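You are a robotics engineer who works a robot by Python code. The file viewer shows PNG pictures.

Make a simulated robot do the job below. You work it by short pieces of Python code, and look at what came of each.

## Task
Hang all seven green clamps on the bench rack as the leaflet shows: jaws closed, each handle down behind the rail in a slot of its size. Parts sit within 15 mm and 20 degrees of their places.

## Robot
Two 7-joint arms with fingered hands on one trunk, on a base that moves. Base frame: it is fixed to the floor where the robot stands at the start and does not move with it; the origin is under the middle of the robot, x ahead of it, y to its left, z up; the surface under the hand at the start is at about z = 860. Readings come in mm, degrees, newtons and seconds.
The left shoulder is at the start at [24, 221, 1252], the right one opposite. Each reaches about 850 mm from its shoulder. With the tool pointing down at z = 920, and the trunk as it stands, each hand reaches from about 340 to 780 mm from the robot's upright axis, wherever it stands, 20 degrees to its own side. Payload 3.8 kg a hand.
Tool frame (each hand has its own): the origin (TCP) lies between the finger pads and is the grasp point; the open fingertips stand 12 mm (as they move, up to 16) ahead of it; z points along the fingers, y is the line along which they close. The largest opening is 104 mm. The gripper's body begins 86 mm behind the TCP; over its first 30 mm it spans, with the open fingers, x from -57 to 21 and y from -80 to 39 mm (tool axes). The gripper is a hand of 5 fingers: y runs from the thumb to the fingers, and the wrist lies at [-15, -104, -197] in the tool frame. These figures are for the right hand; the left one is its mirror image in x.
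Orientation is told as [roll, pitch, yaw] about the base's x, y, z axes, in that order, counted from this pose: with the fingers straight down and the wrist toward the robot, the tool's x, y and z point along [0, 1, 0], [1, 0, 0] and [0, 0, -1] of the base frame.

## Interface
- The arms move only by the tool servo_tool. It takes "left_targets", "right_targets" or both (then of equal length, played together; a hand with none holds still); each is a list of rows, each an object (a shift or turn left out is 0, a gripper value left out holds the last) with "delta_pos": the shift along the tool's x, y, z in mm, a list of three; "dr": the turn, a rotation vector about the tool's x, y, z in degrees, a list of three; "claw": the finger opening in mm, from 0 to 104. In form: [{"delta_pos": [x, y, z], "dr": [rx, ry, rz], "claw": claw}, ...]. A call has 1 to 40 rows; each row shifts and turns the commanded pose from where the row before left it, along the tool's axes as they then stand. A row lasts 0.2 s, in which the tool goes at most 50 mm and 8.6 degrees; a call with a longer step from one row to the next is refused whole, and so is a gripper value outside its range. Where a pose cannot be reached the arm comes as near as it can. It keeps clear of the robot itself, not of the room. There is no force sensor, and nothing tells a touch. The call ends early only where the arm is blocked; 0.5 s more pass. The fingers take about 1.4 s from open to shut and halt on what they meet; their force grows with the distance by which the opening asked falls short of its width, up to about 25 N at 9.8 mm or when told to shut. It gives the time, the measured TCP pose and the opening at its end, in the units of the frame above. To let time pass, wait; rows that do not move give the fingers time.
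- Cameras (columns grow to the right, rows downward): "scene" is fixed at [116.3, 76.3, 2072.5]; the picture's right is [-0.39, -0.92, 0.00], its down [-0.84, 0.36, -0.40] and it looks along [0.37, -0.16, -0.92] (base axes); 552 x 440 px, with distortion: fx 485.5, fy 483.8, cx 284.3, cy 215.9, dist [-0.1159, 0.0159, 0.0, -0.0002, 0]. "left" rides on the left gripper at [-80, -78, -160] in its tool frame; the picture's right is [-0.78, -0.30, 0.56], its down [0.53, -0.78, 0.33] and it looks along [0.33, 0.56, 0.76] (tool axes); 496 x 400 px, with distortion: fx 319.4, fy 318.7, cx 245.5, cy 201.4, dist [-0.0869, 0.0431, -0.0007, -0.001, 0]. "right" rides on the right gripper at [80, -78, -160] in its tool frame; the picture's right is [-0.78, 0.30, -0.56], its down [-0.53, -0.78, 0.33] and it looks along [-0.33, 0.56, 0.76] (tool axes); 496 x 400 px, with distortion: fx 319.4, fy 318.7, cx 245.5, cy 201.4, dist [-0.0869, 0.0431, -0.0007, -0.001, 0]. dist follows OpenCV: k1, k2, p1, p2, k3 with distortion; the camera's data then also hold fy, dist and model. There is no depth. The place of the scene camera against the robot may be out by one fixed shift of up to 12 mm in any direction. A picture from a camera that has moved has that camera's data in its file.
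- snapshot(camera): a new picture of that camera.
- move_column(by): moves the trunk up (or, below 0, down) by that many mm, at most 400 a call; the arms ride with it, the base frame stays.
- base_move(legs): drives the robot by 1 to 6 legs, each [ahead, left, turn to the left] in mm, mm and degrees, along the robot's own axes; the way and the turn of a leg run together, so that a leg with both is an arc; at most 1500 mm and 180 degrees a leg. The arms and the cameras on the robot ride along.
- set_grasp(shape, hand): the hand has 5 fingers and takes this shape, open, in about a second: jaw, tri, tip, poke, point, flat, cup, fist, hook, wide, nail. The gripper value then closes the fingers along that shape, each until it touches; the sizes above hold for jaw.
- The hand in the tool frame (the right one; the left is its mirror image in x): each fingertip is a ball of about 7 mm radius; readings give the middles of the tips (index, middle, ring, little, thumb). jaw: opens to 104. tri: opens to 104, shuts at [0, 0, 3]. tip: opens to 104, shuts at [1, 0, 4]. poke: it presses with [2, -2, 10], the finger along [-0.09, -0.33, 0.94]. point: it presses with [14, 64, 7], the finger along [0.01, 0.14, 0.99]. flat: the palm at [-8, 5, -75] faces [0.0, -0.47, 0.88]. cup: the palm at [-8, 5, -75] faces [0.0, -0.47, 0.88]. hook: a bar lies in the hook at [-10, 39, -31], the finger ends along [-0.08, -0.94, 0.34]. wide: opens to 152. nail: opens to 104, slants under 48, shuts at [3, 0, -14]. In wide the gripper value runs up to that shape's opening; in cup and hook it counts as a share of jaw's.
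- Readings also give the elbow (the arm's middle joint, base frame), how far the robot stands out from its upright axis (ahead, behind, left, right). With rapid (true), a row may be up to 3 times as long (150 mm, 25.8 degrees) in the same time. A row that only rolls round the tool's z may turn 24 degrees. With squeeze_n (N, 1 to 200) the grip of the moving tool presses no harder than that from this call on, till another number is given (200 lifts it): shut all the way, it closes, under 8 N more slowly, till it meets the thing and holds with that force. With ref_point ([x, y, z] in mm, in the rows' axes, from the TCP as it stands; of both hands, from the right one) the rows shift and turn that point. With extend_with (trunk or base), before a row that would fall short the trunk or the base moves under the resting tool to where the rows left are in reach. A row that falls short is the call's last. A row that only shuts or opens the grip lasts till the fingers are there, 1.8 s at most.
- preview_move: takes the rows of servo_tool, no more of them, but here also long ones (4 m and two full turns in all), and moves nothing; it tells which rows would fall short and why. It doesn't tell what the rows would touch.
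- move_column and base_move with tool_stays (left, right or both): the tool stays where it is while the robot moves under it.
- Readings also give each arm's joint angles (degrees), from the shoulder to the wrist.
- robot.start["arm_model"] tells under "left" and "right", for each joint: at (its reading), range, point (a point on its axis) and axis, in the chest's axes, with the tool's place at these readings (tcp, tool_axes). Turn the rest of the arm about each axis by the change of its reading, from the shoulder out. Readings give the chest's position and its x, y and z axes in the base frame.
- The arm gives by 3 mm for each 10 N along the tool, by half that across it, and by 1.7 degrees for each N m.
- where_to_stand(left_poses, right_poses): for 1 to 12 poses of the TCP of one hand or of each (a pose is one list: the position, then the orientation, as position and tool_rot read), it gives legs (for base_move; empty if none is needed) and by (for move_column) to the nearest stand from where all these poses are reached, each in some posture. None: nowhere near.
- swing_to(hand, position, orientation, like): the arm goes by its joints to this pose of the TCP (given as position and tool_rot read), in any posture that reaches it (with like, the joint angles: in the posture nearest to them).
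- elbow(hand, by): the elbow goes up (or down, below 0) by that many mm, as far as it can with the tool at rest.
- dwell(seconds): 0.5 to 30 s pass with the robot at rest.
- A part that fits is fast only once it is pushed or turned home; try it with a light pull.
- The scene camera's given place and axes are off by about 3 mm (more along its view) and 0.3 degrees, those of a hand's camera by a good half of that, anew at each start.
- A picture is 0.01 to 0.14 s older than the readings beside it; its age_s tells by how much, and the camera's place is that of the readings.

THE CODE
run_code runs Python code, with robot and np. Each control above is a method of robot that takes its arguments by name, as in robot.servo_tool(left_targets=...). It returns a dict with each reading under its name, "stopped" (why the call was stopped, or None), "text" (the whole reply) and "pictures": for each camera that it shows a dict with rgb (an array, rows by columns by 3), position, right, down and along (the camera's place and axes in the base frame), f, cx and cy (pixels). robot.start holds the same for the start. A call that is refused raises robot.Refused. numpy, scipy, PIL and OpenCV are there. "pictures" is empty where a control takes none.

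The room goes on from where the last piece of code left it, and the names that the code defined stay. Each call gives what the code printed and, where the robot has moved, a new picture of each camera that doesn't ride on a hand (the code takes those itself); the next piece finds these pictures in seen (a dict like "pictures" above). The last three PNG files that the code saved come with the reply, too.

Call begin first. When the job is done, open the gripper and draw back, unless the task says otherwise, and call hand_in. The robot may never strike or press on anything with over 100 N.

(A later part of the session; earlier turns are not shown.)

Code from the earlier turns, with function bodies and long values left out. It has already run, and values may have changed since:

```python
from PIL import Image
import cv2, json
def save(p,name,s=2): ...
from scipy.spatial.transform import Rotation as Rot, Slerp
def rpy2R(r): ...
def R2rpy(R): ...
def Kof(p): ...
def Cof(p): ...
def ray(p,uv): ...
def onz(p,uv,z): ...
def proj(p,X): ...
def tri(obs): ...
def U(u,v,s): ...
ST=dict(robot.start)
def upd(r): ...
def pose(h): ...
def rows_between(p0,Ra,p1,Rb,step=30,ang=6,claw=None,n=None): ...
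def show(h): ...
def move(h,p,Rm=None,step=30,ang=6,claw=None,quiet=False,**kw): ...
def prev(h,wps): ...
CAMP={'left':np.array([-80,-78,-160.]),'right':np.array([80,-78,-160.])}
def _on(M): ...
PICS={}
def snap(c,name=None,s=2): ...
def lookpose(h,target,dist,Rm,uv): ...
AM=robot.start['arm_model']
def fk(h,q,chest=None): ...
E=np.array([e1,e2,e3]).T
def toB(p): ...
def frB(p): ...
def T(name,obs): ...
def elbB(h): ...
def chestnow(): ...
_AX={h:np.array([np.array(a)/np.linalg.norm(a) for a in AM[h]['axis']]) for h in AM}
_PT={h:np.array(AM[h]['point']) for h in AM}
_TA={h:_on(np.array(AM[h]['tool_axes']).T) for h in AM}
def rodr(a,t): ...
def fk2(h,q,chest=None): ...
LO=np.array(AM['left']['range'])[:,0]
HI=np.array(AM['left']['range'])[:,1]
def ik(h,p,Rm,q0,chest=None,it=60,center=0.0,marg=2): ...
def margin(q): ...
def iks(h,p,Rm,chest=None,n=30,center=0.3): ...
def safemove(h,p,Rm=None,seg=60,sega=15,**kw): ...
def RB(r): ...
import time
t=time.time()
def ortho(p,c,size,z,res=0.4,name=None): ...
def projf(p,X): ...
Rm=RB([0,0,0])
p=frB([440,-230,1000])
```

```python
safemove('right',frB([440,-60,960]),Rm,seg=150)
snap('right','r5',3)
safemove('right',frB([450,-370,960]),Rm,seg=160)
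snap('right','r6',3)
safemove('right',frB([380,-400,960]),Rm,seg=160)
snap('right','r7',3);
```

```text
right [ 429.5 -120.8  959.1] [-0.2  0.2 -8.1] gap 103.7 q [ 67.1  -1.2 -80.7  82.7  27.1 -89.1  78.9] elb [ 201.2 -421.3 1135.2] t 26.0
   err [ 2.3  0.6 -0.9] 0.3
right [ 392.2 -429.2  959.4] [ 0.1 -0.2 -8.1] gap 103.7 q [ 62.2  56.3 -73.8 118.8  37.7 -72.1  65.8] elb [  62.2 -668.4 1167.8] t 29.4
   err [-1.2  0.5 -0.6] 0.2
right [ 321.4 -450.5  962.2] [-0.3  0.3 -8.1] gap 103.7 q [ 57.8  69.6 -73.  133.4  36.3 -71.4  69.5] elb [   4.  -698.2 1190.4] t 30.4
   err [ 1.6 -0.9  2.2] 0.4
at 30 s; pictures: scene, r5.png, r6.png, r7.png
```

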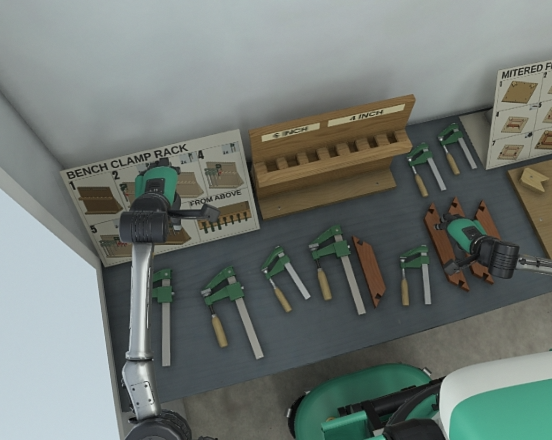

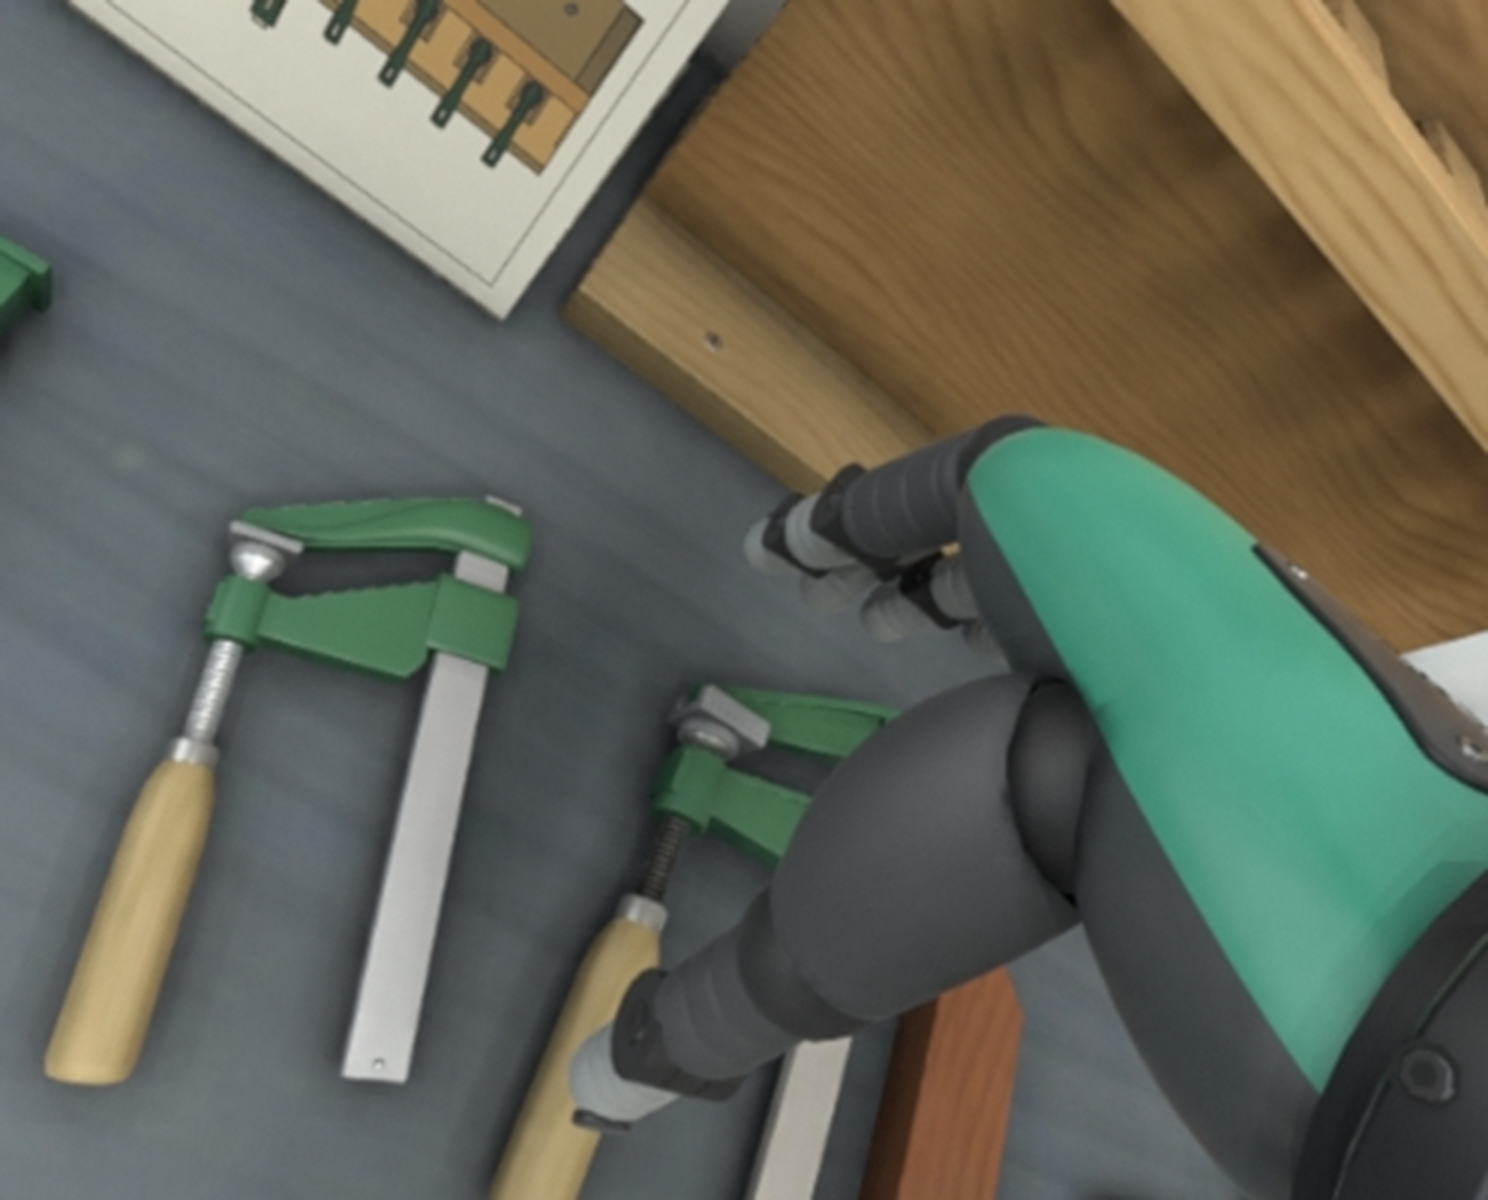

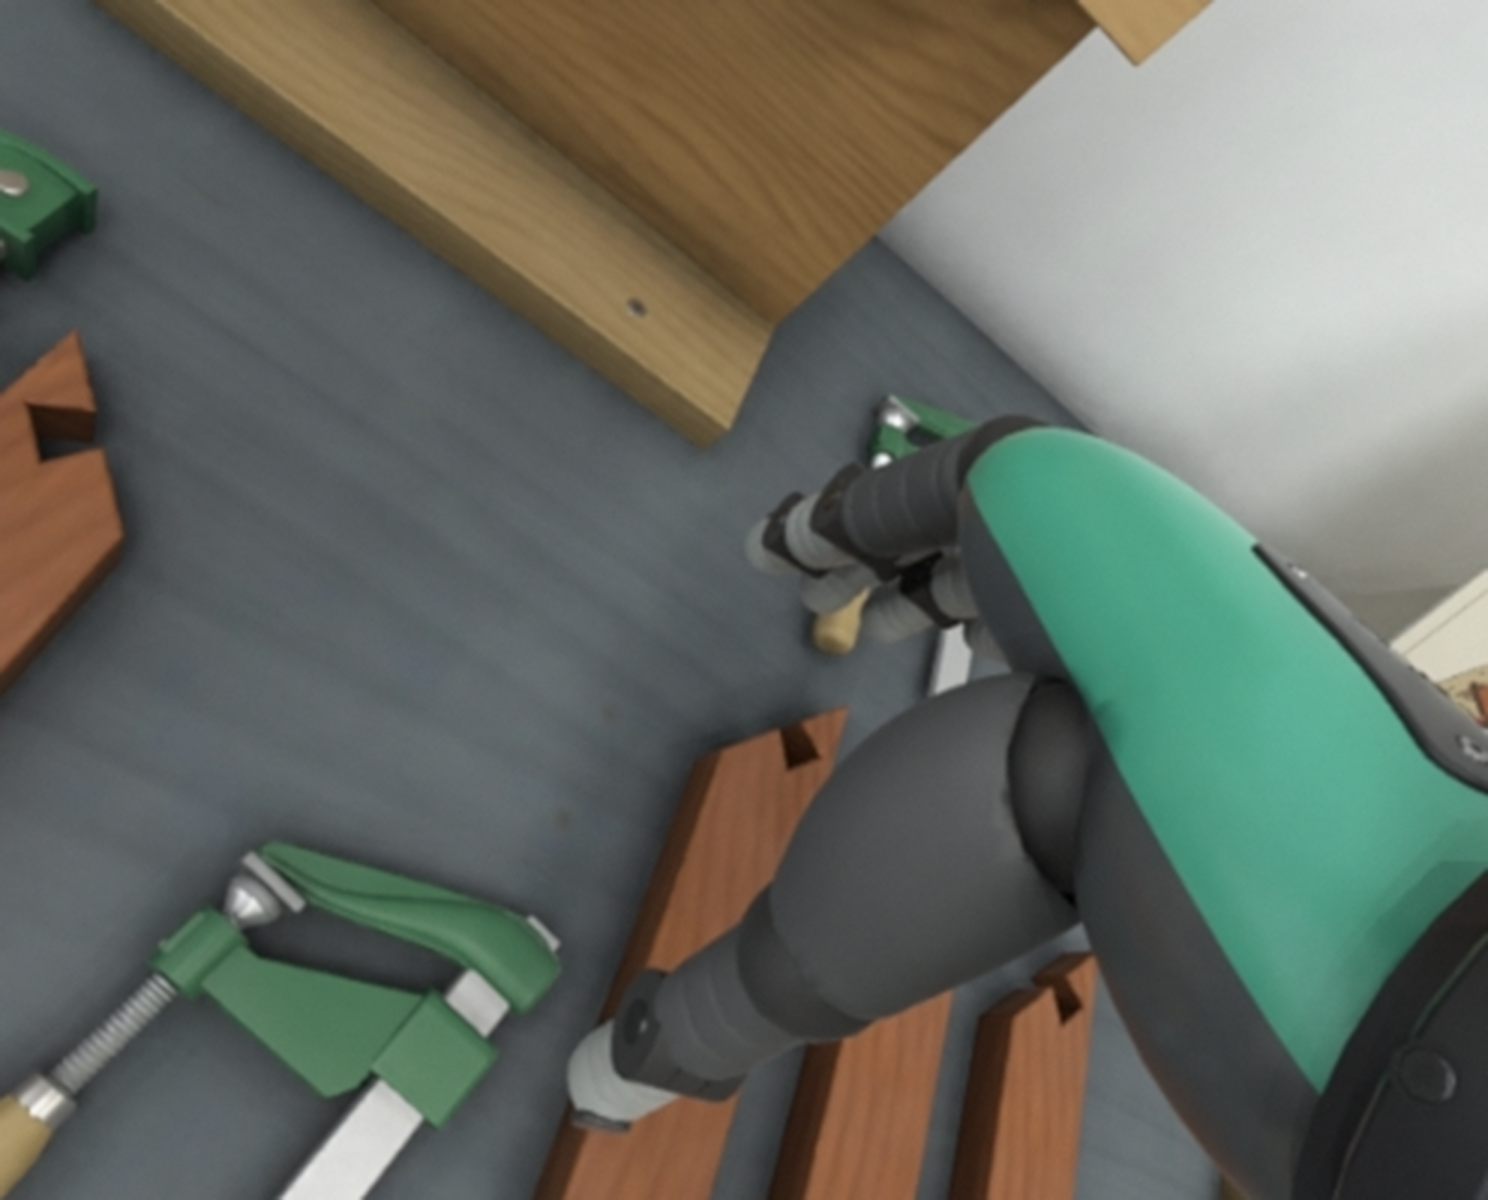

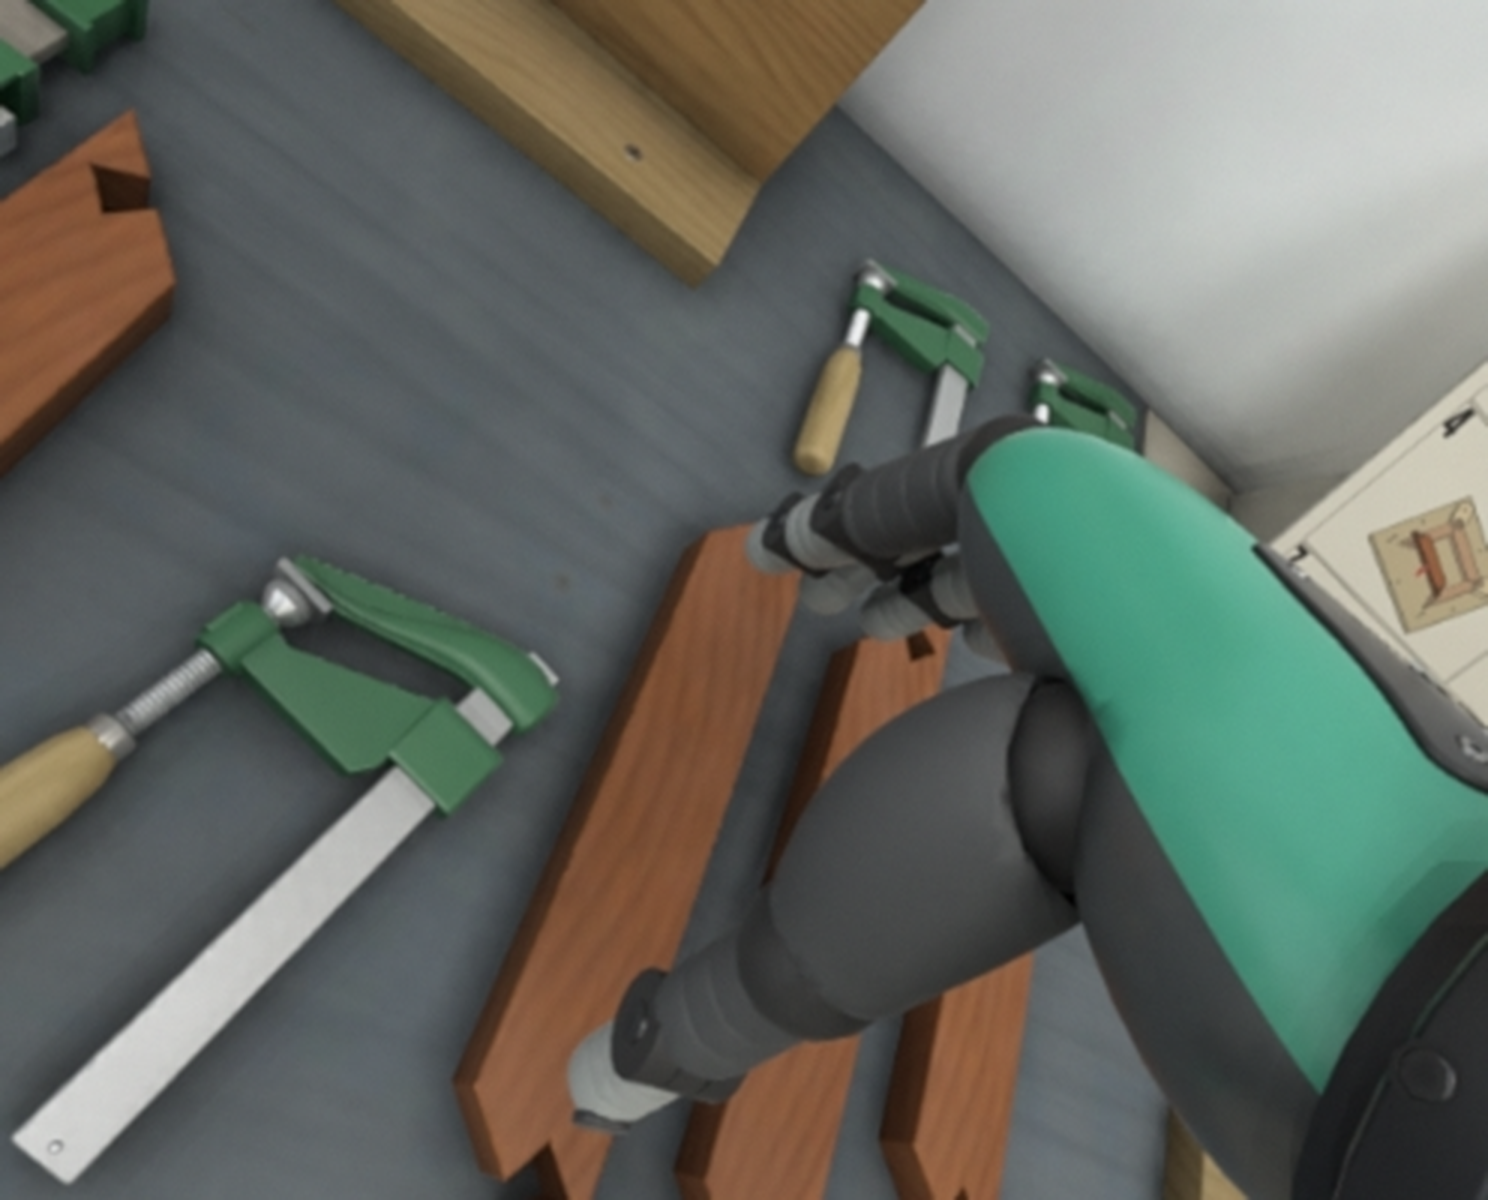

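```python
P=PICS
def T3(name,*a):
    X,e=tri([(P[n],U(u,v,s)) for n,u,v,s in a]);print(name,toB(X),e);return X
T3('screwL',('r3',97,500,3),('r3b',287,324,3),('r4',369,72,3),('r5',713,340,3),('r1',181,559,3))
T3('screwR',('r3',590,788,3),('r3b',779,653,3),('r6',637,307,3),('r7',633,152,3),('r1',555,840,3))
T3('base bot R',('r3b',828,737,3),('r6',706,450,3),('r7',696,288,3))
T3('base bot L',('r3b',155,309,3),('r4',186,40,3),('r5',563,316,3))
T3('rivet D',('r3',233,827,3),('r3b',439,664,3),('r4',574,523,3),('r6',10,183,3))
T3('block D front-lower',('r3',164,996,3),('r3b',382,836,3),('r4',513,751,3))
T3('block D rear-lower',('r3',87,957,3),('r3b',303,793,3),('r4',399,683,3))
T3('bar D under block',('r3',104,975,3),('r3b',320,808,3),('r4',422,711,3))
T3('E block corner',('r6',439,1123,3),('r7',448,811,3))
T3('E block corner2',('r6',495,1052,3),('r7',500,758,3),('r3b',731,1166,3))
T3('E bar',('r6',380,1080,3),('r7',397,768,3))
T3('stain',('r6',563,818,3),('r7',562,581,3),('r4',965,1004,3),('r3',545,1139,3))
T3('wood tip',('r3',273,914,3),('r3b',485,756,3),('r4',637,650,3),('r6',75,330,3),('r7',133,110,3))
T3('div1 back R',('r3',134,127,3),('r1',247,300,3),('lf2',1398,320,3))
T3('div4 back R',('r3',527,406,3),('r1',518,527,3),('r3b',805,163,3))
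T3('div4 front R',('r3',495,463,3),('r1',485,572,3),('r3b',786,215,3))
a=ortho(P['r4'],(440,-130),(260,160),875,res=.25);b=ortho(P['r5'],(440,0),(260,160),870,res=.25)
Image.fromarray(np.hstack([a,b])).save('o.png')
a=ortho(P['r1'],(650,-175),(110,420),1080,res=.28);b=ortho(P['r3'],(650,-175),(110,420),1080,res=.28);c=ortho(P['l2'],(650,-175),(110,420),1080,res=.28)
Image.fromarray(np.vstack([a,b,c])).save('o2.png')
```

```text
screwL [631.8 -36.3 879.8] [1.1, 0.7, 1.0, 1.5, 1.7]
screwR [ 632.8 -316.5  879.4] [0.5, 1.1, 1.5, 0.4, 2.1]
base bot R [ 612.8 -367.9  864.6] [2.9, 1.9, 1.5]
base bot L [612.4  10.5 861.3] [0.8, 1.2, 0.5]
rivet D [ 531.9 -167.5  876.5] [0.3, 1.0, 0.3, 0.4]
block D front-lower [ 458.3 -180.9  878.3] [1.0, 0.4, 0.7]
block D rear-lower [ 460.7 -147.1  872.7] [1.2, 1.1, 0.1]
bar D under block [ 457.6 -155.9  873. ] [0.5, 0.7, 0.5]
E block corner [ 379.5 -373.7  872.7] [0.2, 0.2]
E block corner2 [ 399.9 -380.6  869.7] [1.2, 0.3, 0.9]
E bar [ 383.2 -356.7  871.7] [0.0, 0.0]
stain [ 464.8 -375.2  860. ] [1.0, 0.5, 0.1, 0.4]
wood tip [ 505.6 -202.3  877.9] [0.4, 1.3, 0.4, 0.8, 0.5]
div1 back R [ 655.2  -17.4 1082. ] [8.6, 9.0, 17.0]
div4 back R [ 667.6 -164.7 1079.8] [1.6, 1.4, 0.1]
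div4 front R [ 639.3 -166.5 1078.2] [1.0, 1.6, 0.6]
at 30 s; pictures: o.png, o2.png
```

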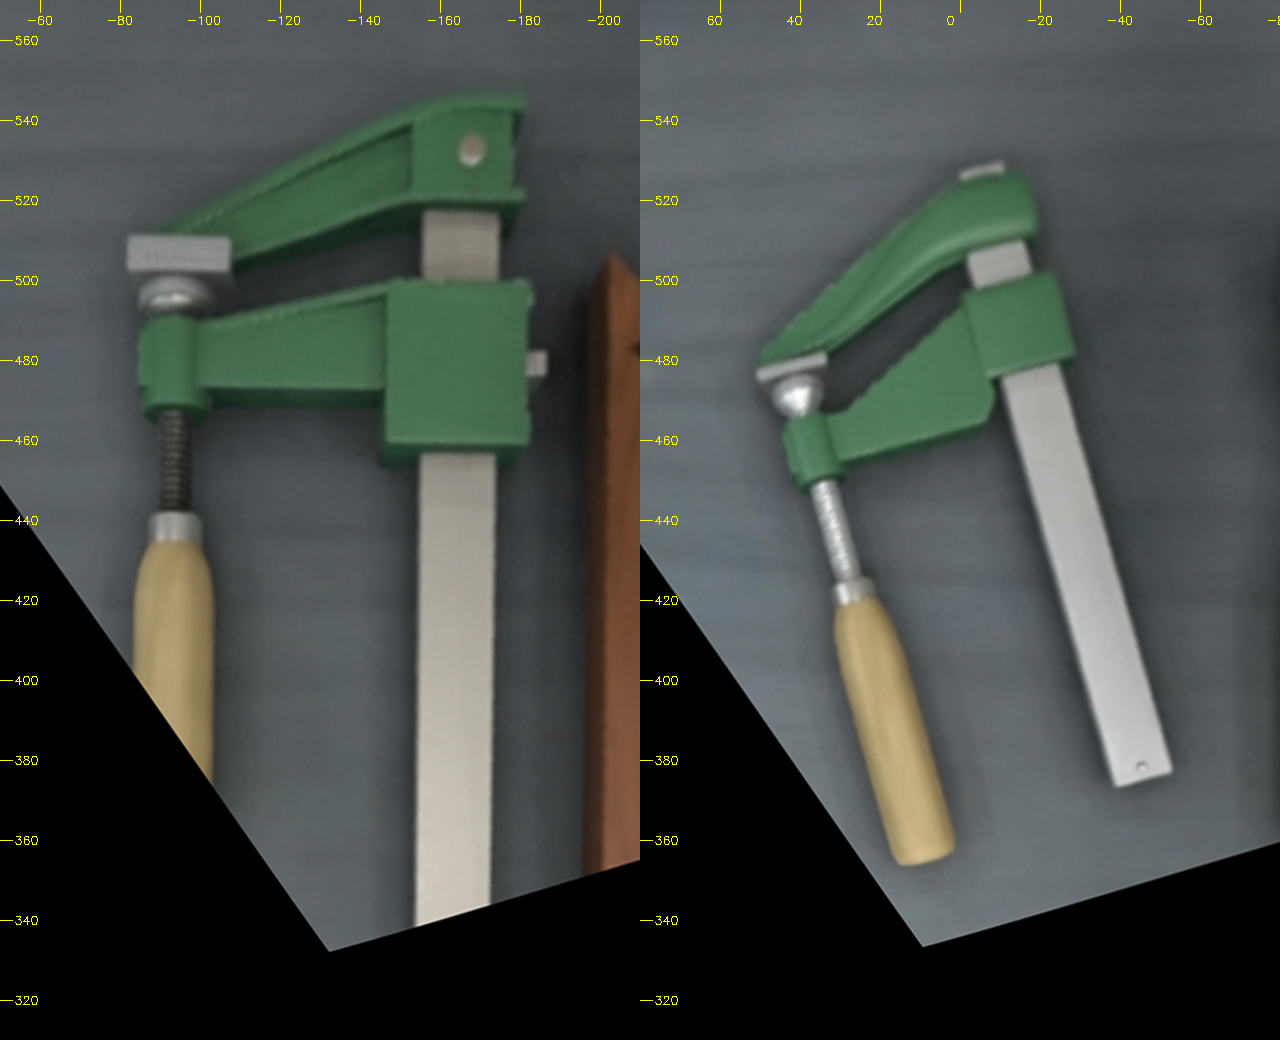

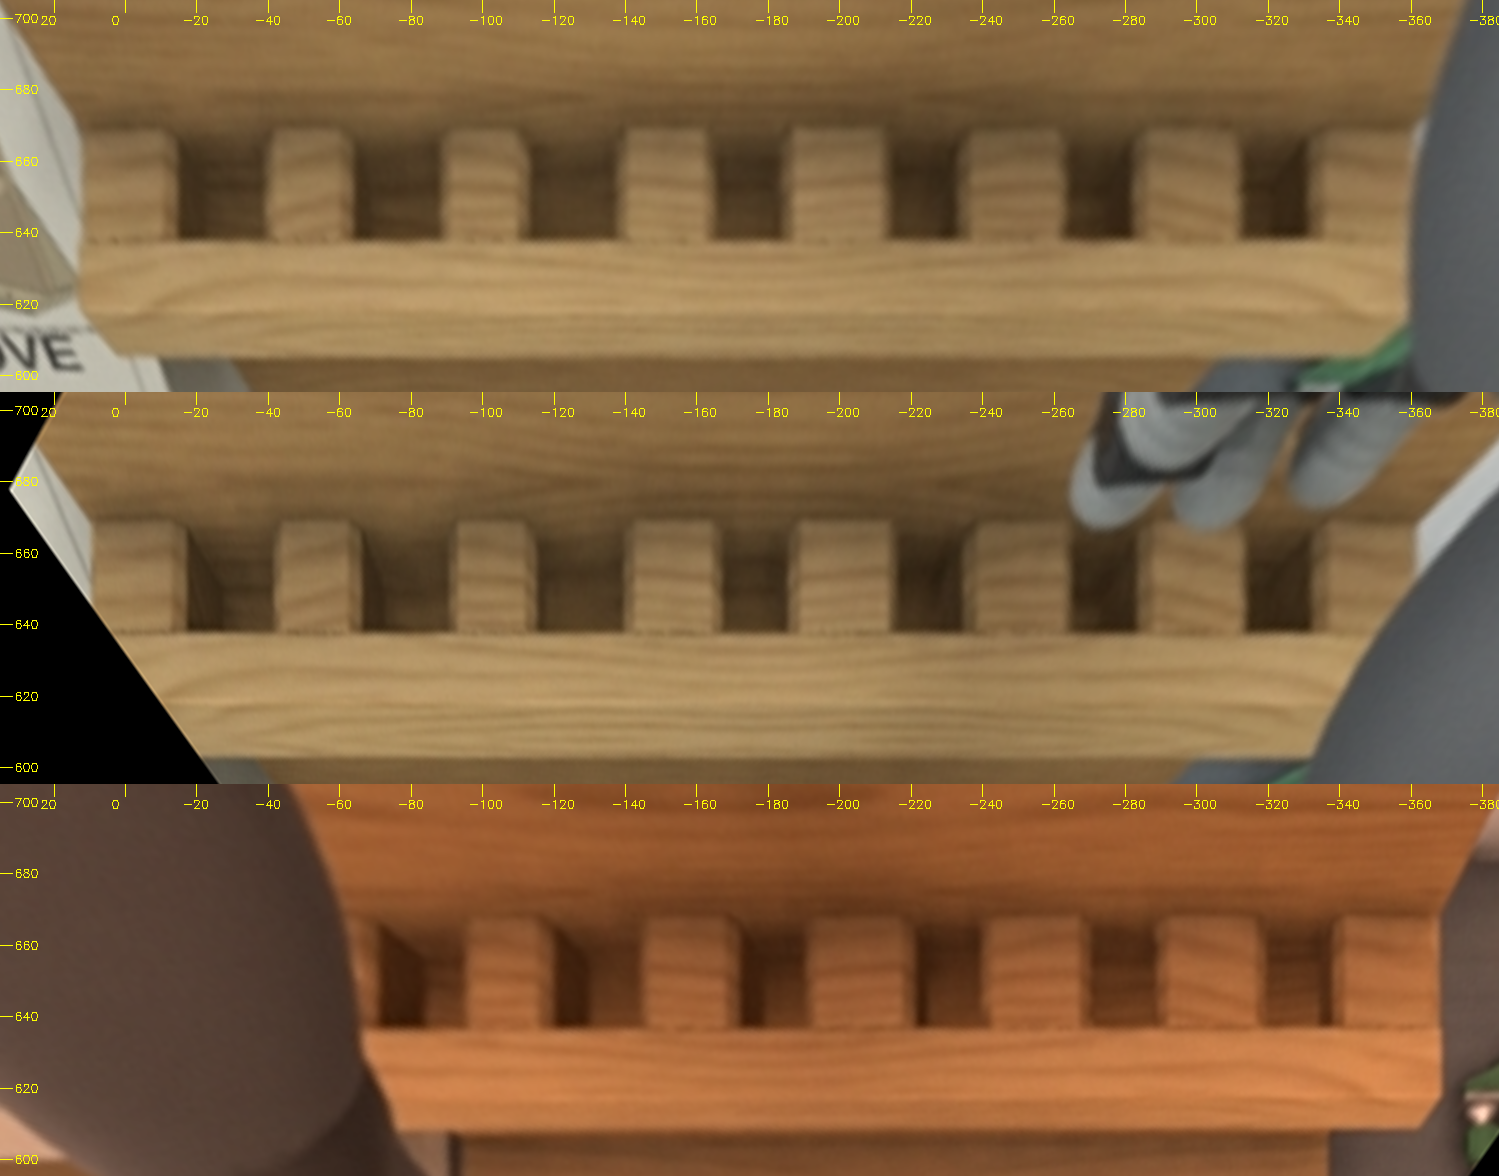

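```python
print('wall',toB(onz(P['r6'],U(880,238,3),860)),toB(onz(P['r6'],U(1090,430,3),860)),toB(onz(P['r7'],U(1140,408,3),860)))
print('leaf2',toB(onz(P['r2'],U(412,533,2),862)),toB(onz(P['r2'],U(466,393,2),862)), 'benchedge',toB(onz(P['s2'],U(366,1236,3),860)),toB(onz(P['s2'],U(1500,915,3),860)))
HS=np.array([[6,30,0,12],[-11,30,0,12],[-28,30,-3,12],[-43,30,-18,12],[0,-30,0,12],[0,45,-35,16],[-40,45,-40,16],[0,-45,-40,20],[0,30,-75,22],[-35,30,-75,22],[-5,-40,-85,28],[-18,-10,-105,42],[-15,-45,-130,42],[-15,-70,-160,42],[-15,-104,-197,55],[80,-78,-160,26],[40,-78,-160,18]],float)
def spheres(h,q,chest=None):
    p,Rm,pts,ax=fk2(h,q,chest);H=HS.copy()
    if h=='left':H[:,0]*=-1
    S_=[np.c_[H[:,:3]@Rm.T+p,H[:,3]]]
    for a,b,r0_,r1_ in((pts[1],pts[3],55,50),(pts[3],pts[5],50,35)):
        t=np.linspace(0,1,6)[:,None];S_.append(np.c_[a+(b-a)*t,r0_+(r1_-r0_)*t])
    S_.append([[*pts[3],75]])
    return np.vstack(S_)
def boxd(X,lo,hi):
    d=np.maximum(np.array(lo)-X,X-np.array(hi));return np.linalg.norm(np.maximum(d,0),axis=1)+np.minimum(d.max(1),0)
HUNG=[]
def envd(Sp):
    X=Sp[:,:3]@E;r=Sp[:,3];D={}
    D['table']=boxd(X,[255,-2000,820],[900,470,880]);D['wall']=805-X[:,0];D['lwall']=455-X[:,1]
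    D['rack']=np.minimum(boxd(X,[612,-368,860],[800,12,1080]),boxd(X,[668,-368,860],[690,12,1197]))
    pl=(-(X[:,0]-590)*.76+(X[:,2]-865)*.65)
    D['leaf']=np.maximum(pl,boxd(X,[590,25,860],[800,460,1090]));D['leaf2']=np.maximum(pl,boxd(X,[590,-1100,860],[800,-632,1090]))
    for i,(lo,hi) in enumerate(HUNG): D['hung%d'%i]=boxd(X,lo,hi)
    return {k:(v-r).min() for k,v in D.items()}
def clear(h,q,chest=None):
    d=envd(spheres(h,q,chest));k=min(d,key=d.get);return round(d[k]),k
def armarm(ql,qr,chest=None):
    A=spheres('left',ql,chest);B=spheres('right',qr,chest)
    return (np.linalg.norm(A[:,None,:3]-B[None,:,:3],axis=2)-A[:,None,3]-B[None,:,3]).min()
def Q(h): return np.array(ST[h+'_joint angles'],float)
def swingcheck(h,q1,q0=None,n=20):
    q0=Q(h) if q0 is None else q0;worst={};aa=1e9;P_=[]
    for t in np.linspace(0,1,n):
        q=q0+(q1-q0)*t;d=envd(spheres(h,q));P_.append(toB(fk2(h,q)[0]))
        for k,v in d.items(): worst[k]=min(worst.get(k,1e9),round(v))
        aa=min(aa,armarm(q,Q('right')) if h=='left' else armarm(Q('left'),q))
    P_=np.array(P_);print({k:v for k,v in worst.items() if v<150},'arm-arm',round(aa),'tcp box',P_.min(0),P_.max(0))
    return min(min(worst.values()),aa)
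def simline(h,q0,p1,R1,n=12,chest=None):
    p0,Ra,_,_=fk2(h,q0,chest);rv=Rot.from_matrix(Ra.T@R1).as_rotvec();q=q0.copy();cl=(1e9,'');em=0;mm=1e9
    for t in np.linspace(0,1,n+1)[1:]:
        q,e,pts=ik(h,p0+(p1-p0)*t,Ra@Rot.from_rotvec(rv*t).as_matrix(),q,chest);cl=min(cl,clear(h,q,chest));em=max(em,e);mm=min(mm,margin(q))
    print(h,'line: q',q,'err',round(em,1),'margin',round(mm),'clear',cl,'elbow',toB(pts[3]));return q
print(clear('left',Q('left')),clear('right',Q('right')))
qa=simline('left',Q('left'),frB([480,20,1230]),RB([0,-10,-10]))
for q,pts in iks('left',frB([480,0,1230]),RB([0,-70,-30])):
    print(q,round(margin(q)),toB(pts[3]));swingcheck('left',q,qa)
```

```text
wall [ 802.5 -405.1  860. ] [ 802.1 -566.9  860. ] [ 795.9 -640.9  860. ]
leaf2 [ 603.4 -645.4  862. ] [ 791.8 -641.4  862. ] benchedge [222.8 461.2 860. ] [ 229.2 -518.6  860. ]
(103, 'lwall') (71, 'table')
left line: q [ 119.3   67.9  -94.5  114.  -101.4   67.  -139.7] err 0.0 margin 2 clear (99, 'lwall') elbow [ 115.   273.7 1316.1]
[ 69.5  88.8 -77.4 127.6 103.   26.6 -20.6] 16 [  26.   305.6 1248.7]
{'lwall': 74} arm-arm 181 tcp box [ 344.  -133.9 1203.2] [ 480.    20.  1349.3]
[ -1.2  71.1   0.1 127.6 104.8  10.2 -33.4] 16 [  14.8  290.4 1160. ]
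{'lwall': 90} arm-arm 169 tcp box [ 343.8 -162.7 1211.1] [ 488.7   20.  1392.4]
[ 10.2  10.5  17.  127.6  72.2 -44.7 -38.1] 16 [ 57.6  76.1 977.1]
{'table': 109, 'lwall': 106} arm-arm 167 tcp box [ 310.2 -268.4 1230. ] [ 519.5   20.  1534.6]
[  3.7  36.1   9.6 127.6  77.6 -21.6 -26.8] 16 [  25.3  190.4 1024. ]
{'lwall': 106} arm-arm 158 tcp box [ 339.8 -227.6 1223.9] [ 506.3   20.  1457.6]
[  12.1    4.7   19.   127.6 -109.6   49.9  139.5] 16 [ 67.3  47.9 974.7]
{'table': 101, 'lwall': 106, 'rack': 149} arm-arm 161 tcp box [ 432.1 -251.9 1230. ] [ 486.4   20.  1367.2]
[ -0.3  59.6   3.6 127.7   9.8  -2.1  54.9] 16 [  13.7  266.9 1108.8]
{'lwall': 106, 'rack': 148} arm-arm 174 tcp box [ 409.8 -174.1 1219.9] [ 481.8   20.  1328.7]
[ -0.6  61.6   3.  127.7 -35.4  -2.6 101.3] 16 [  13.5  271.9 1117.6]
{'lwall': 106, 'rack': 146} arm-arm 190 tcp box [ 449.7 -150.5 1222.8] [ 485.3   20.  1290.1]
[ 86.2  88.9 -94.3 127.6 -76.9 -26.9 159.5] 12 [  26.3  305.6 1250.3]
{'lwall': 74, 'rack': 133} arm-arm 279 tcp box [ 480.   -56.5 1221.7] [ 520.5   20.  1265.2]
[   0.    56.9    4.3  127.6 -127.4    3.4 -169.5] 3 [  14.1  260.  1097.5]
{'lwall': 106, 'rack': 129} arm-arm 252 tcp box [ 480.  -109.2 1212.1] [ 492.8   20.  1231.8]
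at 30 s; pictures: none, as the robot has not moved
```

```python
def envd(Sp):
    X=Sp[:,:3]@E;r=Sp[:,3];D={}
    D['table']=boxd(X,[220,-2000,820],[900,470,880]);D['wall']=800-X[:,0];D['lwall']=455-X[:,1]
    D['rack']=np.minimum(boxd(X,[612,-368,860],[800,12,1080]),boxd(X,[668,-368,860],[690,12,1197]))
    pl=(-(X[:,0]-590)*.76+(X[:,2]-865)*.65)
    D['leaf']=np.maximum(pl,boxd(X,[590,25,860],[800,460,1090]));D['leaf2']=np.maximum(pl,boxd(X,[590,-1100,860],[800,-638,1090]))
    for i,(lo,hi) in enumerate(HUNG): D['hung%d'%i]=boxd(X,lo,hi)
    return {k:(v-r).min() for k,v in D.items()}
def swing(h,p,Rm,q):
    r=upd(robot.swing_to(hand=h,position=[float(x) for x in p],orientation=[float(x) for x in R2rpy(Rm)],like=[float(x) for x in q]));show(h);return r
safemove('right',frB([430,-560,1200]),RB([0,0,0]),seg=150)
safemove('left',frB([500,20,1230]),RB([0,-10,-10]),seg=80)
pt=frB([520,0,1200]);Rt=RB([0,-45,-20])
q,e,pts=ik('left',pt,Rt,[10,45,0,120,0,-30,60],center=.3);print(q,e,toB(pts[3]));swingcheck('left',q);qL=q
for rr in ([0,0,-90],[0,0,-120],[-30,0,-120]):
    for q,pts in iks('right',frB([300,-680,1200]),RB(rr),n=15)[:3]:
        print(rr,q,round(margin(q)),toB(pts[3]),toB(pts[5]));swingcheck('right',q)
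```

```text
right [ 344.3 -613.7 1199.4] [ 0.3 -0.1 -8. ] gap 103.7 q [ 76.9  82.3 -49.8 114.4  79.4 -81.4  30.6] elb [ -43.9 -715.4 1262.3] t 33.2
   err [-2.5  1.3 -0.6] 0.3
left [ 497.3  -50.6 1229.4] [  0.  -10.2 -18.2] gap 104.0 q [ 120.    65.1  -95.   109.5 -100.5   66.2 -141.5] elb [ 163.9  247.  1315.5] t 36.1
   err [-0.5  0.1 -0.6] 0.2
[ 36.4  70.  -25.2 125.5  36.9 -34.9  42.8] 3.6706538704283632e-06 [  78.7  284.5 1170.9]
{'lwall': 95, 'rack': 112} arm-arm 291 tcp box [ 443.9 -153.8 1200. ] [ 542.4   20.3 1393.2]
[0, 0, -90] [ 20.8 128.8  -9.3 121.2  93.  -94.1 110.2] 18 [ -32.3 -658.4 1428.7] [ 285.  -575.6 1397.2]
{} arm-arm 332 tcp box [ 300.  -683.  1169.6] [ 429.6 -558.1 1200. ]
[0, 0, -90] [ 20.4 130.3  -9.7 121.2 -86.1  92.7 -69.9] 17 [ -32.9 -653.7 1434.5] [ 285.  -575.6 1397.2]
{} arm-arm 332 tcp box [ 300.  -680.  1185.8] [ 511.7 -506.3 1434. ]
[0, 0, -90] [  66.8  -15.8   37.   121.1  -86.4 -103.5   -1.2] 7 [ 262.3 -365.  1145. ] [ 285.  -575.6 1397.3]
{} arm-arm 315 tcp box [ 300.  -713.3 1199.7] [ 500.9 -526.  1504.9]
[0, 0, -120] [   4.3  135.1   -1.9  110.   106.7 -102.   133.6] 12 [  19.4 -634.7 1455.9] [ 339.2 -582.1 1397.2]
{} arm-arm 332 tcp box [ 294.3 -696.7 1157.6] [ 429.6 -558.1 1200. ]
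[0, 0, -120] [  4.3 136.7  -2.7 110.  -72.2 100.7 -46.9] 10 [  19.5 -629.1 1461.3] [ 339.2 -582.1 1397.2]
{} arm-arm 332 tcp box [ 300.  -694.7 1181.8] [ 515.1 -548.9 1404.2]
[0, 0, -120] [  70.4  -16.3   39.6  110.  -103.7 -105.8   27.7] 7 [ 267.8 -363.6 1161.3] [ 339.2 -582.1 1397.3]
{} arm-arm 303 tcp box [ 300.  -734.9 1199.7] [ 506.7 -549.  1509.2]
[-30, 0, -120] [ 129.2  -17.1  115.3   86.     8.2   88.  -124. ] 6 [ 233.6 -367.  1409.1] [ 426.3 -632.4 1378.3]
{} arm-arm 260 tcp box [ -72.1 -985.8 1199.7] [ 478.1 -490.9 1829.1]
[-30, 0, -120] [  83.1  -13.4   55.7   86.  -126.4 -109.1   21.6] 6 [ 283.5 -383.5 1216.7] [ 426.3 -632.4 1378.3]
{} arm-arm 290 tcp box [ 300.  -810.9 1199.7] [ 499.  -558.1 1526.4]
[-30, 0, -120] [  94.2  -18.9   70.4   86.    42.8  101.1 -151. ] 4 [ 280.1 -359.5 1265.9] [ 426.4 -632.4 1378.3]
{} arm-arm 252 tcp box [ 143.6 -885.  1199.7] [ 497.6 -440.  1804.8]
at 36 s; pictures: scene
```

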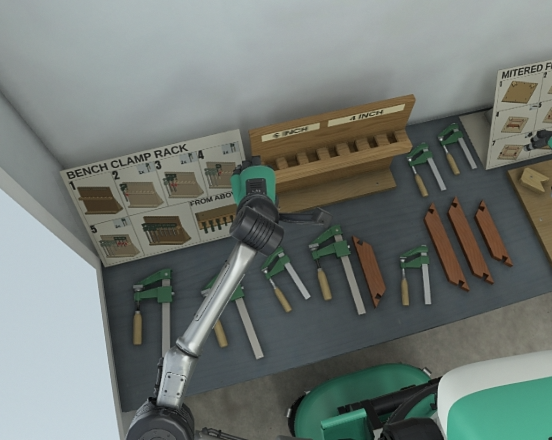

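```python
swing('left',pt,Rt,qL)
swing('right',frB([300,-680,1200]),RB([0,0,-120]),[4.3,135.1,-1.9,110,106.7,-102,133.6])
snap('right','rb',2);
```

```text
left [ 515.   -72.9 1199.7] [ -0.3 -44.8 -27.8] gap 104.0 q [ 41.1  72.8 -31.6 125.   35.1 -32.8  47.2] elb [ 116.3  275.8 1187.2] t 40.1
right [ 202.2 -714.5 1199.7] [  -0.1    0.  -128.2] gap 103.7 q [   3.3  134.    -0.8  109.9  106.  -102.8  134.4] elb [ -69.5 -635.7 1455.6] t 42.9
at 43 s; pictures: scene, rb.png
```

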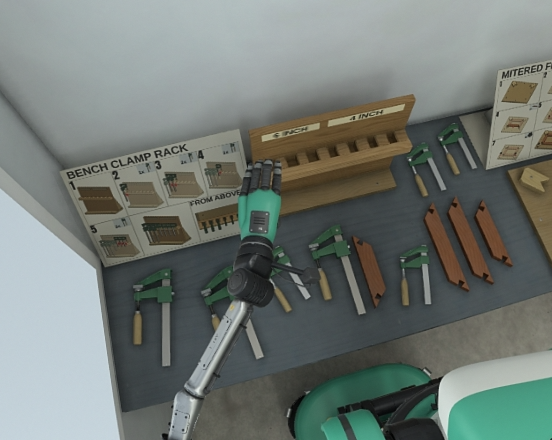

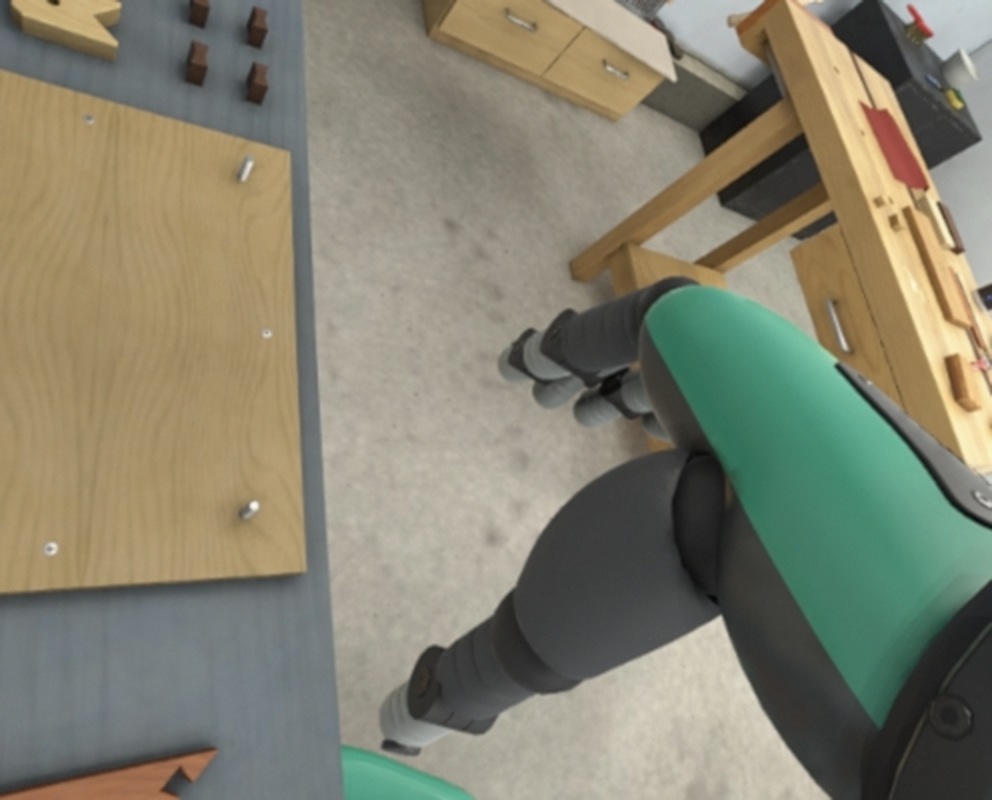

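```python
for n,uv,z in(('leg',(578,280),0),('leg2',(655,450),0),('cab',(430,37),0),('cab2',(615,120),0),('top1',(790,5),850),('top2',(965,460),850),('top1b',(770,25),780),('top2b',(945,450),780)):
    print(n,toB(onz(P['rb'],U(*uv,2),z)))
print(ST['stands out'],toB([*ST['robot x, y, heading'][:2],0]))
```

```text
leg [-1056.9 -1704.8     0. ]
leg2 [-1262.5 -1099.8     0. ]
cab [ -570.5 -2588.6     0. ]
cab2 [-1494.1 -2598.6     0. ]
top1 [-1320.7 -2270.2   850. ]
top2 [-1307.6  -829.1   850. ]
top1b [-1312.1 -2254.1   780. ]
top2b [-1426.4  -877.2   780. ]
[611.0, 360.0, 572.0, 537.0] [ -30.1 -204.     0. ]
at 43 s; pictures: none, as the robot has not moved
```

```python
CH0=chestnow();B0=toB([*ST['robot x, y, heading'][:2],0])
def chestat(a,b,dz=0): return (CH0[0]+frB([a-B0[0],b-B0[1],dz]),CH0[1])
def Rgrip(phi,side):
    f=np.radians(phi);z=np.array([np.cos(f),0,-np.sin(f)]);y=np.array([0,side,0.]);return E@np.array([np.cross(y,z),y,z]).T
for side in(1,-1):
  for phi in(0,25):
    for base in((-110,-200),(-110,-50)):
        ch=chestat(*base)
        for pb in([582,-29,1075],[582,-29,1210],[596,-322,1100]):
            sol=[(q,pts) for q,pts in iks('right',frB(pb),Rgrip(phi,side),ch,n=10) if clear('right',q,ch)[0]>-15]
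            if sol: q,pts=sol[0];print(side,phi,base,pb,q,round(margin(q)),toB(pts[3]),clear('right',q,ch))
            else: print(side,phi,base,pb,None)
```

```text
1 0 (-110, -200) [582, -29, 1075] [  80.7   -1.8 -102.3   55.1  141.1   27.  -141.2] 21 [ 196.2 -386.2 1185. ] (18, 'rack')
1 0 (-110, -200) [582, -29, 1210] [ 64.5  -6.2 -50.6  65.    5.4 -25.  -54.4] 17 [ 175.4 -370.1 1132.2] (74, 'rack')
1 0 (-110, -200) [596, -322, 1100] [ 59.   41.3 -63.6  82.8   4.4   1.3 -29.2] 61 [ 117.4 -597.  1131. ] (9, 'rack')
1 0 (-110, -50) [582, -29, 1075] [ 50.8  19.3 -55.6  78.4  -3.   -9.7 -39.4] 42 [ 135.2 -347.9 1074.7] (18, 'rack')
1 0 (-110, -50) [582, -29, 1210] [ 66.1  23.4 -58.1  86.4  21.  -22.6 -50. ] 46 [ 168.5 -367.3 1141.2] (74, 'rack')
1 0 (-110, -50) [596, -322, 1100] [ 51.3  51.4 -50.   75.5 -22.2  21.5  -2.9] 69 [  75.8 -488.3 1133.7] (9, 'rack')
1 25 (-110, -200) [582, -29, 1075] [ 72.2  -3.9 -68.8  53.2  34.  -27.2 -46.5] 19 [ 187.7 -376.6 1160.4] (14, 'rack')
1 25 (-110, -200) [582, -29, 1210] [ 88.9  -2.9 -71.6  54.6  50.3 -35.9 -47.8] 20 [ 203.1 -381.5 1241.7] (73, 'rack')
1 25 (-110, -200) [596, -322, 1100] [  48.    19.9  -22.8   80.  -121.3   49.8   81.6] 43 [ 130.  -513.  1075.1] (12, 'rack')
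1 25 (-110, -50) [582, -29, 1075] [ 70.   23.2 -69.9  77.   47.2 -26.6 -53. ] 46 [ 174.7 -363.6 1153.4] (14, 'rack')
1 25 (-110, -50) [582, -29, 1210] [ 95.2  25.7 -84.4  78.1  65.6 -29.6 -47.7] 49 [ 188.6 -374.2 1266.5] (73, 'rack')
1 25 (-110, -50) [596, -322, 1100] [  49.5   36.8  -21.7   72.4   85.4  -51.3 -116.2] 56 [ 107.1 -440.3 1107. ] (12, 'rack')
-1 0 (-110, -200) [582, -29, 1075] None
-1 0 (-110, -200) [582, -29, 1210] None
-1 0 (-110, -200) [596, -322, 1100] [ 43.2  -3.8 -34.1  65.5 113.3  70.6 -12.3] 19 [ 119.8 -388.6 1046.7] (6, 'rack')
-1 0 (-110, -50) [582, -29, 1075] [ 68.5 -21.  -82.6  25.6 154.4  85.2  13.4] 2 [ 153.4 -142.2 1147.7] (18, 'rack')
-1 0 (-110, -50) [582, -29, 1210] [ 63.6 -19.8 -44.9  48.3 -57.7 -85.2 165.8] 3 [ 156.8 -155.8 1139.6] (74, 'rack')
-1 0 (-110, -50) [596, -322, 1100] [ 34.9  10.  -21.2  78.9 120.5  57.7 -19. ] 33 [  90.4 -314.5 1021.4] (6, 'rack')
-1 25 (-110, -200) [582, -29, 1075] None
-1 25 (-110, -200) [582, -29, 1210] None
-1 25 (-110, -200) [596, -322, 1100] [ 101.    10.  -118.1   68.8 -142.1   85.7    5.4] 22 [ 204.  -448.9 1280.1] (11, 'rack')
-1 25 (-110, -50) [582, -29, 1075] [  83.2  -15.6  -97.2   37.2 -161.9   89.8   -5.1] 2 [ 181.7 -167.2 1203. ] (15, 'rack')
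-1 25 (-110, -50) [582, -29, 1210] [ 107.4  -15.  -114.    43.6 -129.9   90.4   -7.2] 8 [ 181.9 -172.4 1309.7] (73, 'rack')
-1 25 (-110, -50) [596, -322, 1100] [ 42.1   7.8 -17.9  81.8 -37.3 -73.3 126.5] 31 [ 118.9 -305.  1044.9] (11, 'rack')
at 43 s; pictures: none, as the robot has not moved
```

```python
r=upd(robot.base_move(legs=[[-80,0,0]]));print(ST['robot x, y, heading'])
def Cup(psi):
    s=np.radians(psi);u=np.array([0,0,1.]);v=np.array([np.cos(s),np.sin(s),0]);return E@np.array([u,v,np.cross(u,v)]).T
def GR(phi):
    f=np.radians(phi);z=np.array([-np.sin(f),np.cos(f),0]);y=np.array([0,0,1.]);return np.array([np.cross(y,z),y,z]).T
def GL(al):
    f=np.radians(al);z=np.array([0,0,-1.]);y=np.array([np.cos(f),np.sin(f),0]);return np.array([np.cross(y,z),y,z]).T
for psi in(0,20):
  for hb in([430,-130,1200],):
    C=Cup(psi);O=frB(hb)
    for h,pc,G in(('left',[-42,32,0],GL(10)),('right',[-70,0,0],GR(15))):
        for q,pts in iks(h,O+C@np.array(pc),C@G,n=14)[:3]: print(psi,h,q,round(margin(q)),toB(pts[3]),clear(h,q))
```

```text
[-140.3, -191.8, -7.9]
0 left [ 47.9  17.  -22.9  51.4 -25.4  78.2  95.5] 37 [ 130.4   88.8 1070.4] (104, 'rack')
0 left [ 68.4  32.  -80.1  51.3  28.7  78.8  73.7] 36 [ 152.6  144.6 1146.5] (104, 'rack')
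0 left [  79.3   31.6 -104.2   51.3 -131.6  -84.1 -112.9] 31 [ 165.7  143.3 1182.3] (104, 'rack')
0 right [ 32.6   7.7 -40.2 114.1  10.6 -53.4 -64.1] 30 [  76.3 -448.  1008.7] (118, 'table')
0 right [  97.5   30.2 -103.9  114.1    3.7  -44.6   14.5] 30 [ 178.2 -549.6 1265.4] (177, 'rack')
20 left [ 64.6  46.7 -81.5  77.8  45.2  59.6  47.1] 55 [ 108.4  206.8 1149.9] (118, 'table')
20 left [ 33.3  27.5 -25.2  77.8 -12.9  51.6  79.6] 51 [  68.6  138.2 1036.2] (118, 'table')
20 left [  76.6   46.6  -99.6   77.8 -122.4  -65.4 -138.1] 34 [ 122.7  206.5 1184.1] (118, 'table')
20 right [ 34.6  13.2 -32.7 109.7  49.8 -50.  -93.7] 34 [  84.4 -478.9 1019.1] (119, 'table')
20 right [ 63.1  36.  -66.4 109.7  49.3 -25.7 -61.1] 34 [ 136.8 -577.2 1136.2] (167, 'rack')
20 right [ 101.9   37.2 -109.2  109.7  -10.6  -13.1   25.2] 34 [ 159.5 -582.  1280.6] (167, 'rack')
at 45 s; pictures: scene
```

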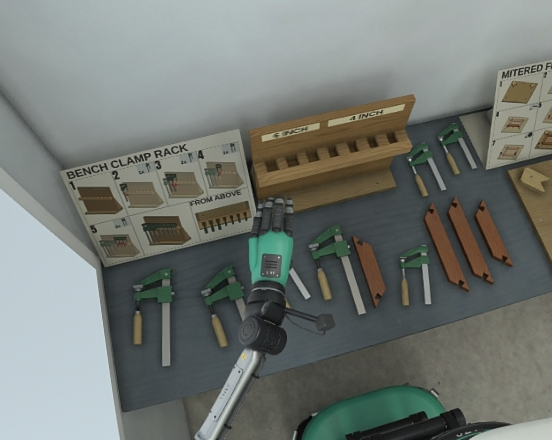

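```python
C=Cup(20);O=frB([430,-130,1200])
pl=O+C@np.array([-42,32,170]);Rl=C@GL(10)
ql,e,pts=ik('left',pl,Rl,[50,40,-50,90,10,40,60],center=.3);print(ql,e,toB(pts[3]))
pr=O+C@np.array([-70,0,0]);Rr=C@GR(15)
qr,e,pts=ik('right',pr,Rr,[63,36,-66,110,49,-26,-61],center=.3);print(qr,e,toB(pts[3]))
if swingcheck('left',ql)>30: swing('left',pl,Rl,ql)
if swingcheck('right',qr)>30: swing('right',pr,Rr,qr)
snap('left','l',2);snap('right','r',2);
```

```text
[ 31.9  59.7 -39.1  81.1  21.2  67.   70.1] 1.0850498562668639e-06 [  10.3  257.2 1119.2]
[ 62.   35.5 -65.1 109.7  49.7 -26.4 -62.4] 1.7795965509241178e-07 [ 135.5 -575.6 1131.7]
{'table': 118, 'lwall': 91} arm-arm 332 tcp box [ 401.9   -3.2 1158. ] [ 472.7   40.7 1211.9]
Traceback (most recent call last):
  File "code22", line 7, in <module>
    if swingcheck('left',ql)>30: swing('left',pl,Rl,ql)
                                 ~~~~~^^^^^^^^^^^^^^^^^
  File "code17", line 11, in swing
    r=upd(robot.swing_to(hand=h,position=[float(x) for x in p],orientation=[float(x) for x in R2rpy(Rm)],like=[float(x) for x in q]));show(h);return r
          ~~~~~~~~~~~~~~^^^^^^^^^^^^^^^^^^^^^^^^^^^^^^^^^^^^^^^^^^^^^^^^^^^^^^^^^^^^^^^^^^^^^^^^^^^^^^^^^^^^^^^^^^^^^^^^^^^^^^^^^^^^
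Refused: it found no way there; nothing moved
at 45 s; pictures: scene
```

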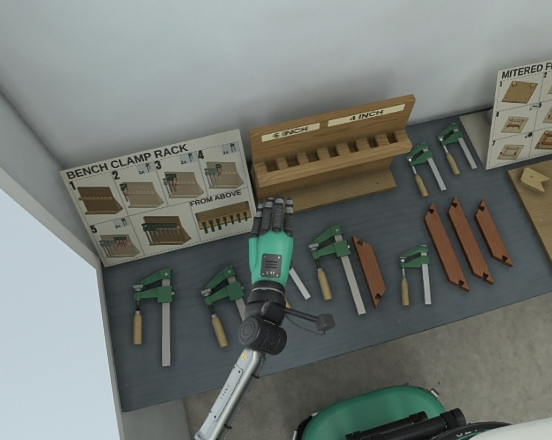

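```python
print(R2rpy(Rl),pl)
r=prev('left',[(pl,Rl)])
for psi in (35,50):
    C=Cup(psi);r=prev('left',[(O+C@np.array([-42,32,170]),C@GL(10))])
def camdist(h,q):
    p,Rm,pts,ax=fk2(h,q);c=p+Rm@CAMP[h];a,b=pts[3],pts[5];t=np.clip((c-a)@(b-a)/((b-a)@(b-a)),0,1);return np.linalg.norm(c-a-t*(b-a))
print(camdist('left',ql),camdist('left',Q('left')),camdist('right',qr))
```

```text
[-90.  -80.   11.9] [ 403.7  -16.3 1158. ]
every row is in reach
left fingertips at the last pose, as now bent (base frame): [[407.0, -17.0, 1216.0], [424.0, -15.0, 1214.0], [440.0, -7.0, 1212.0], [450.0, 14.0, 1207.0], [393.0, -19.0, 1100.0]]
every row is in reach
left fingertips at the last pose, as now bent (base frame): [[363.0, -23.0, 1216.0], [378.0, -16.0, 1214.0], [392.0, -5.0, 1213.0], [396.0, 18.0, 1207.0], [350.0, -28.0, 1100.0]]
every row is in reach
left fingertips at the last pose, as now bent (base frame): [[322.0, -40.0, 1216.0], [335.0, -29.0, 1214.0], [345.0, -15.0, 1212.0], [343.0, 9.0, 1207.0], [310.0, -48.0, 1100.0]]
77.27681643456856 105.66354407621027 107.00685210874428
at 45 s; pictures: scene
```

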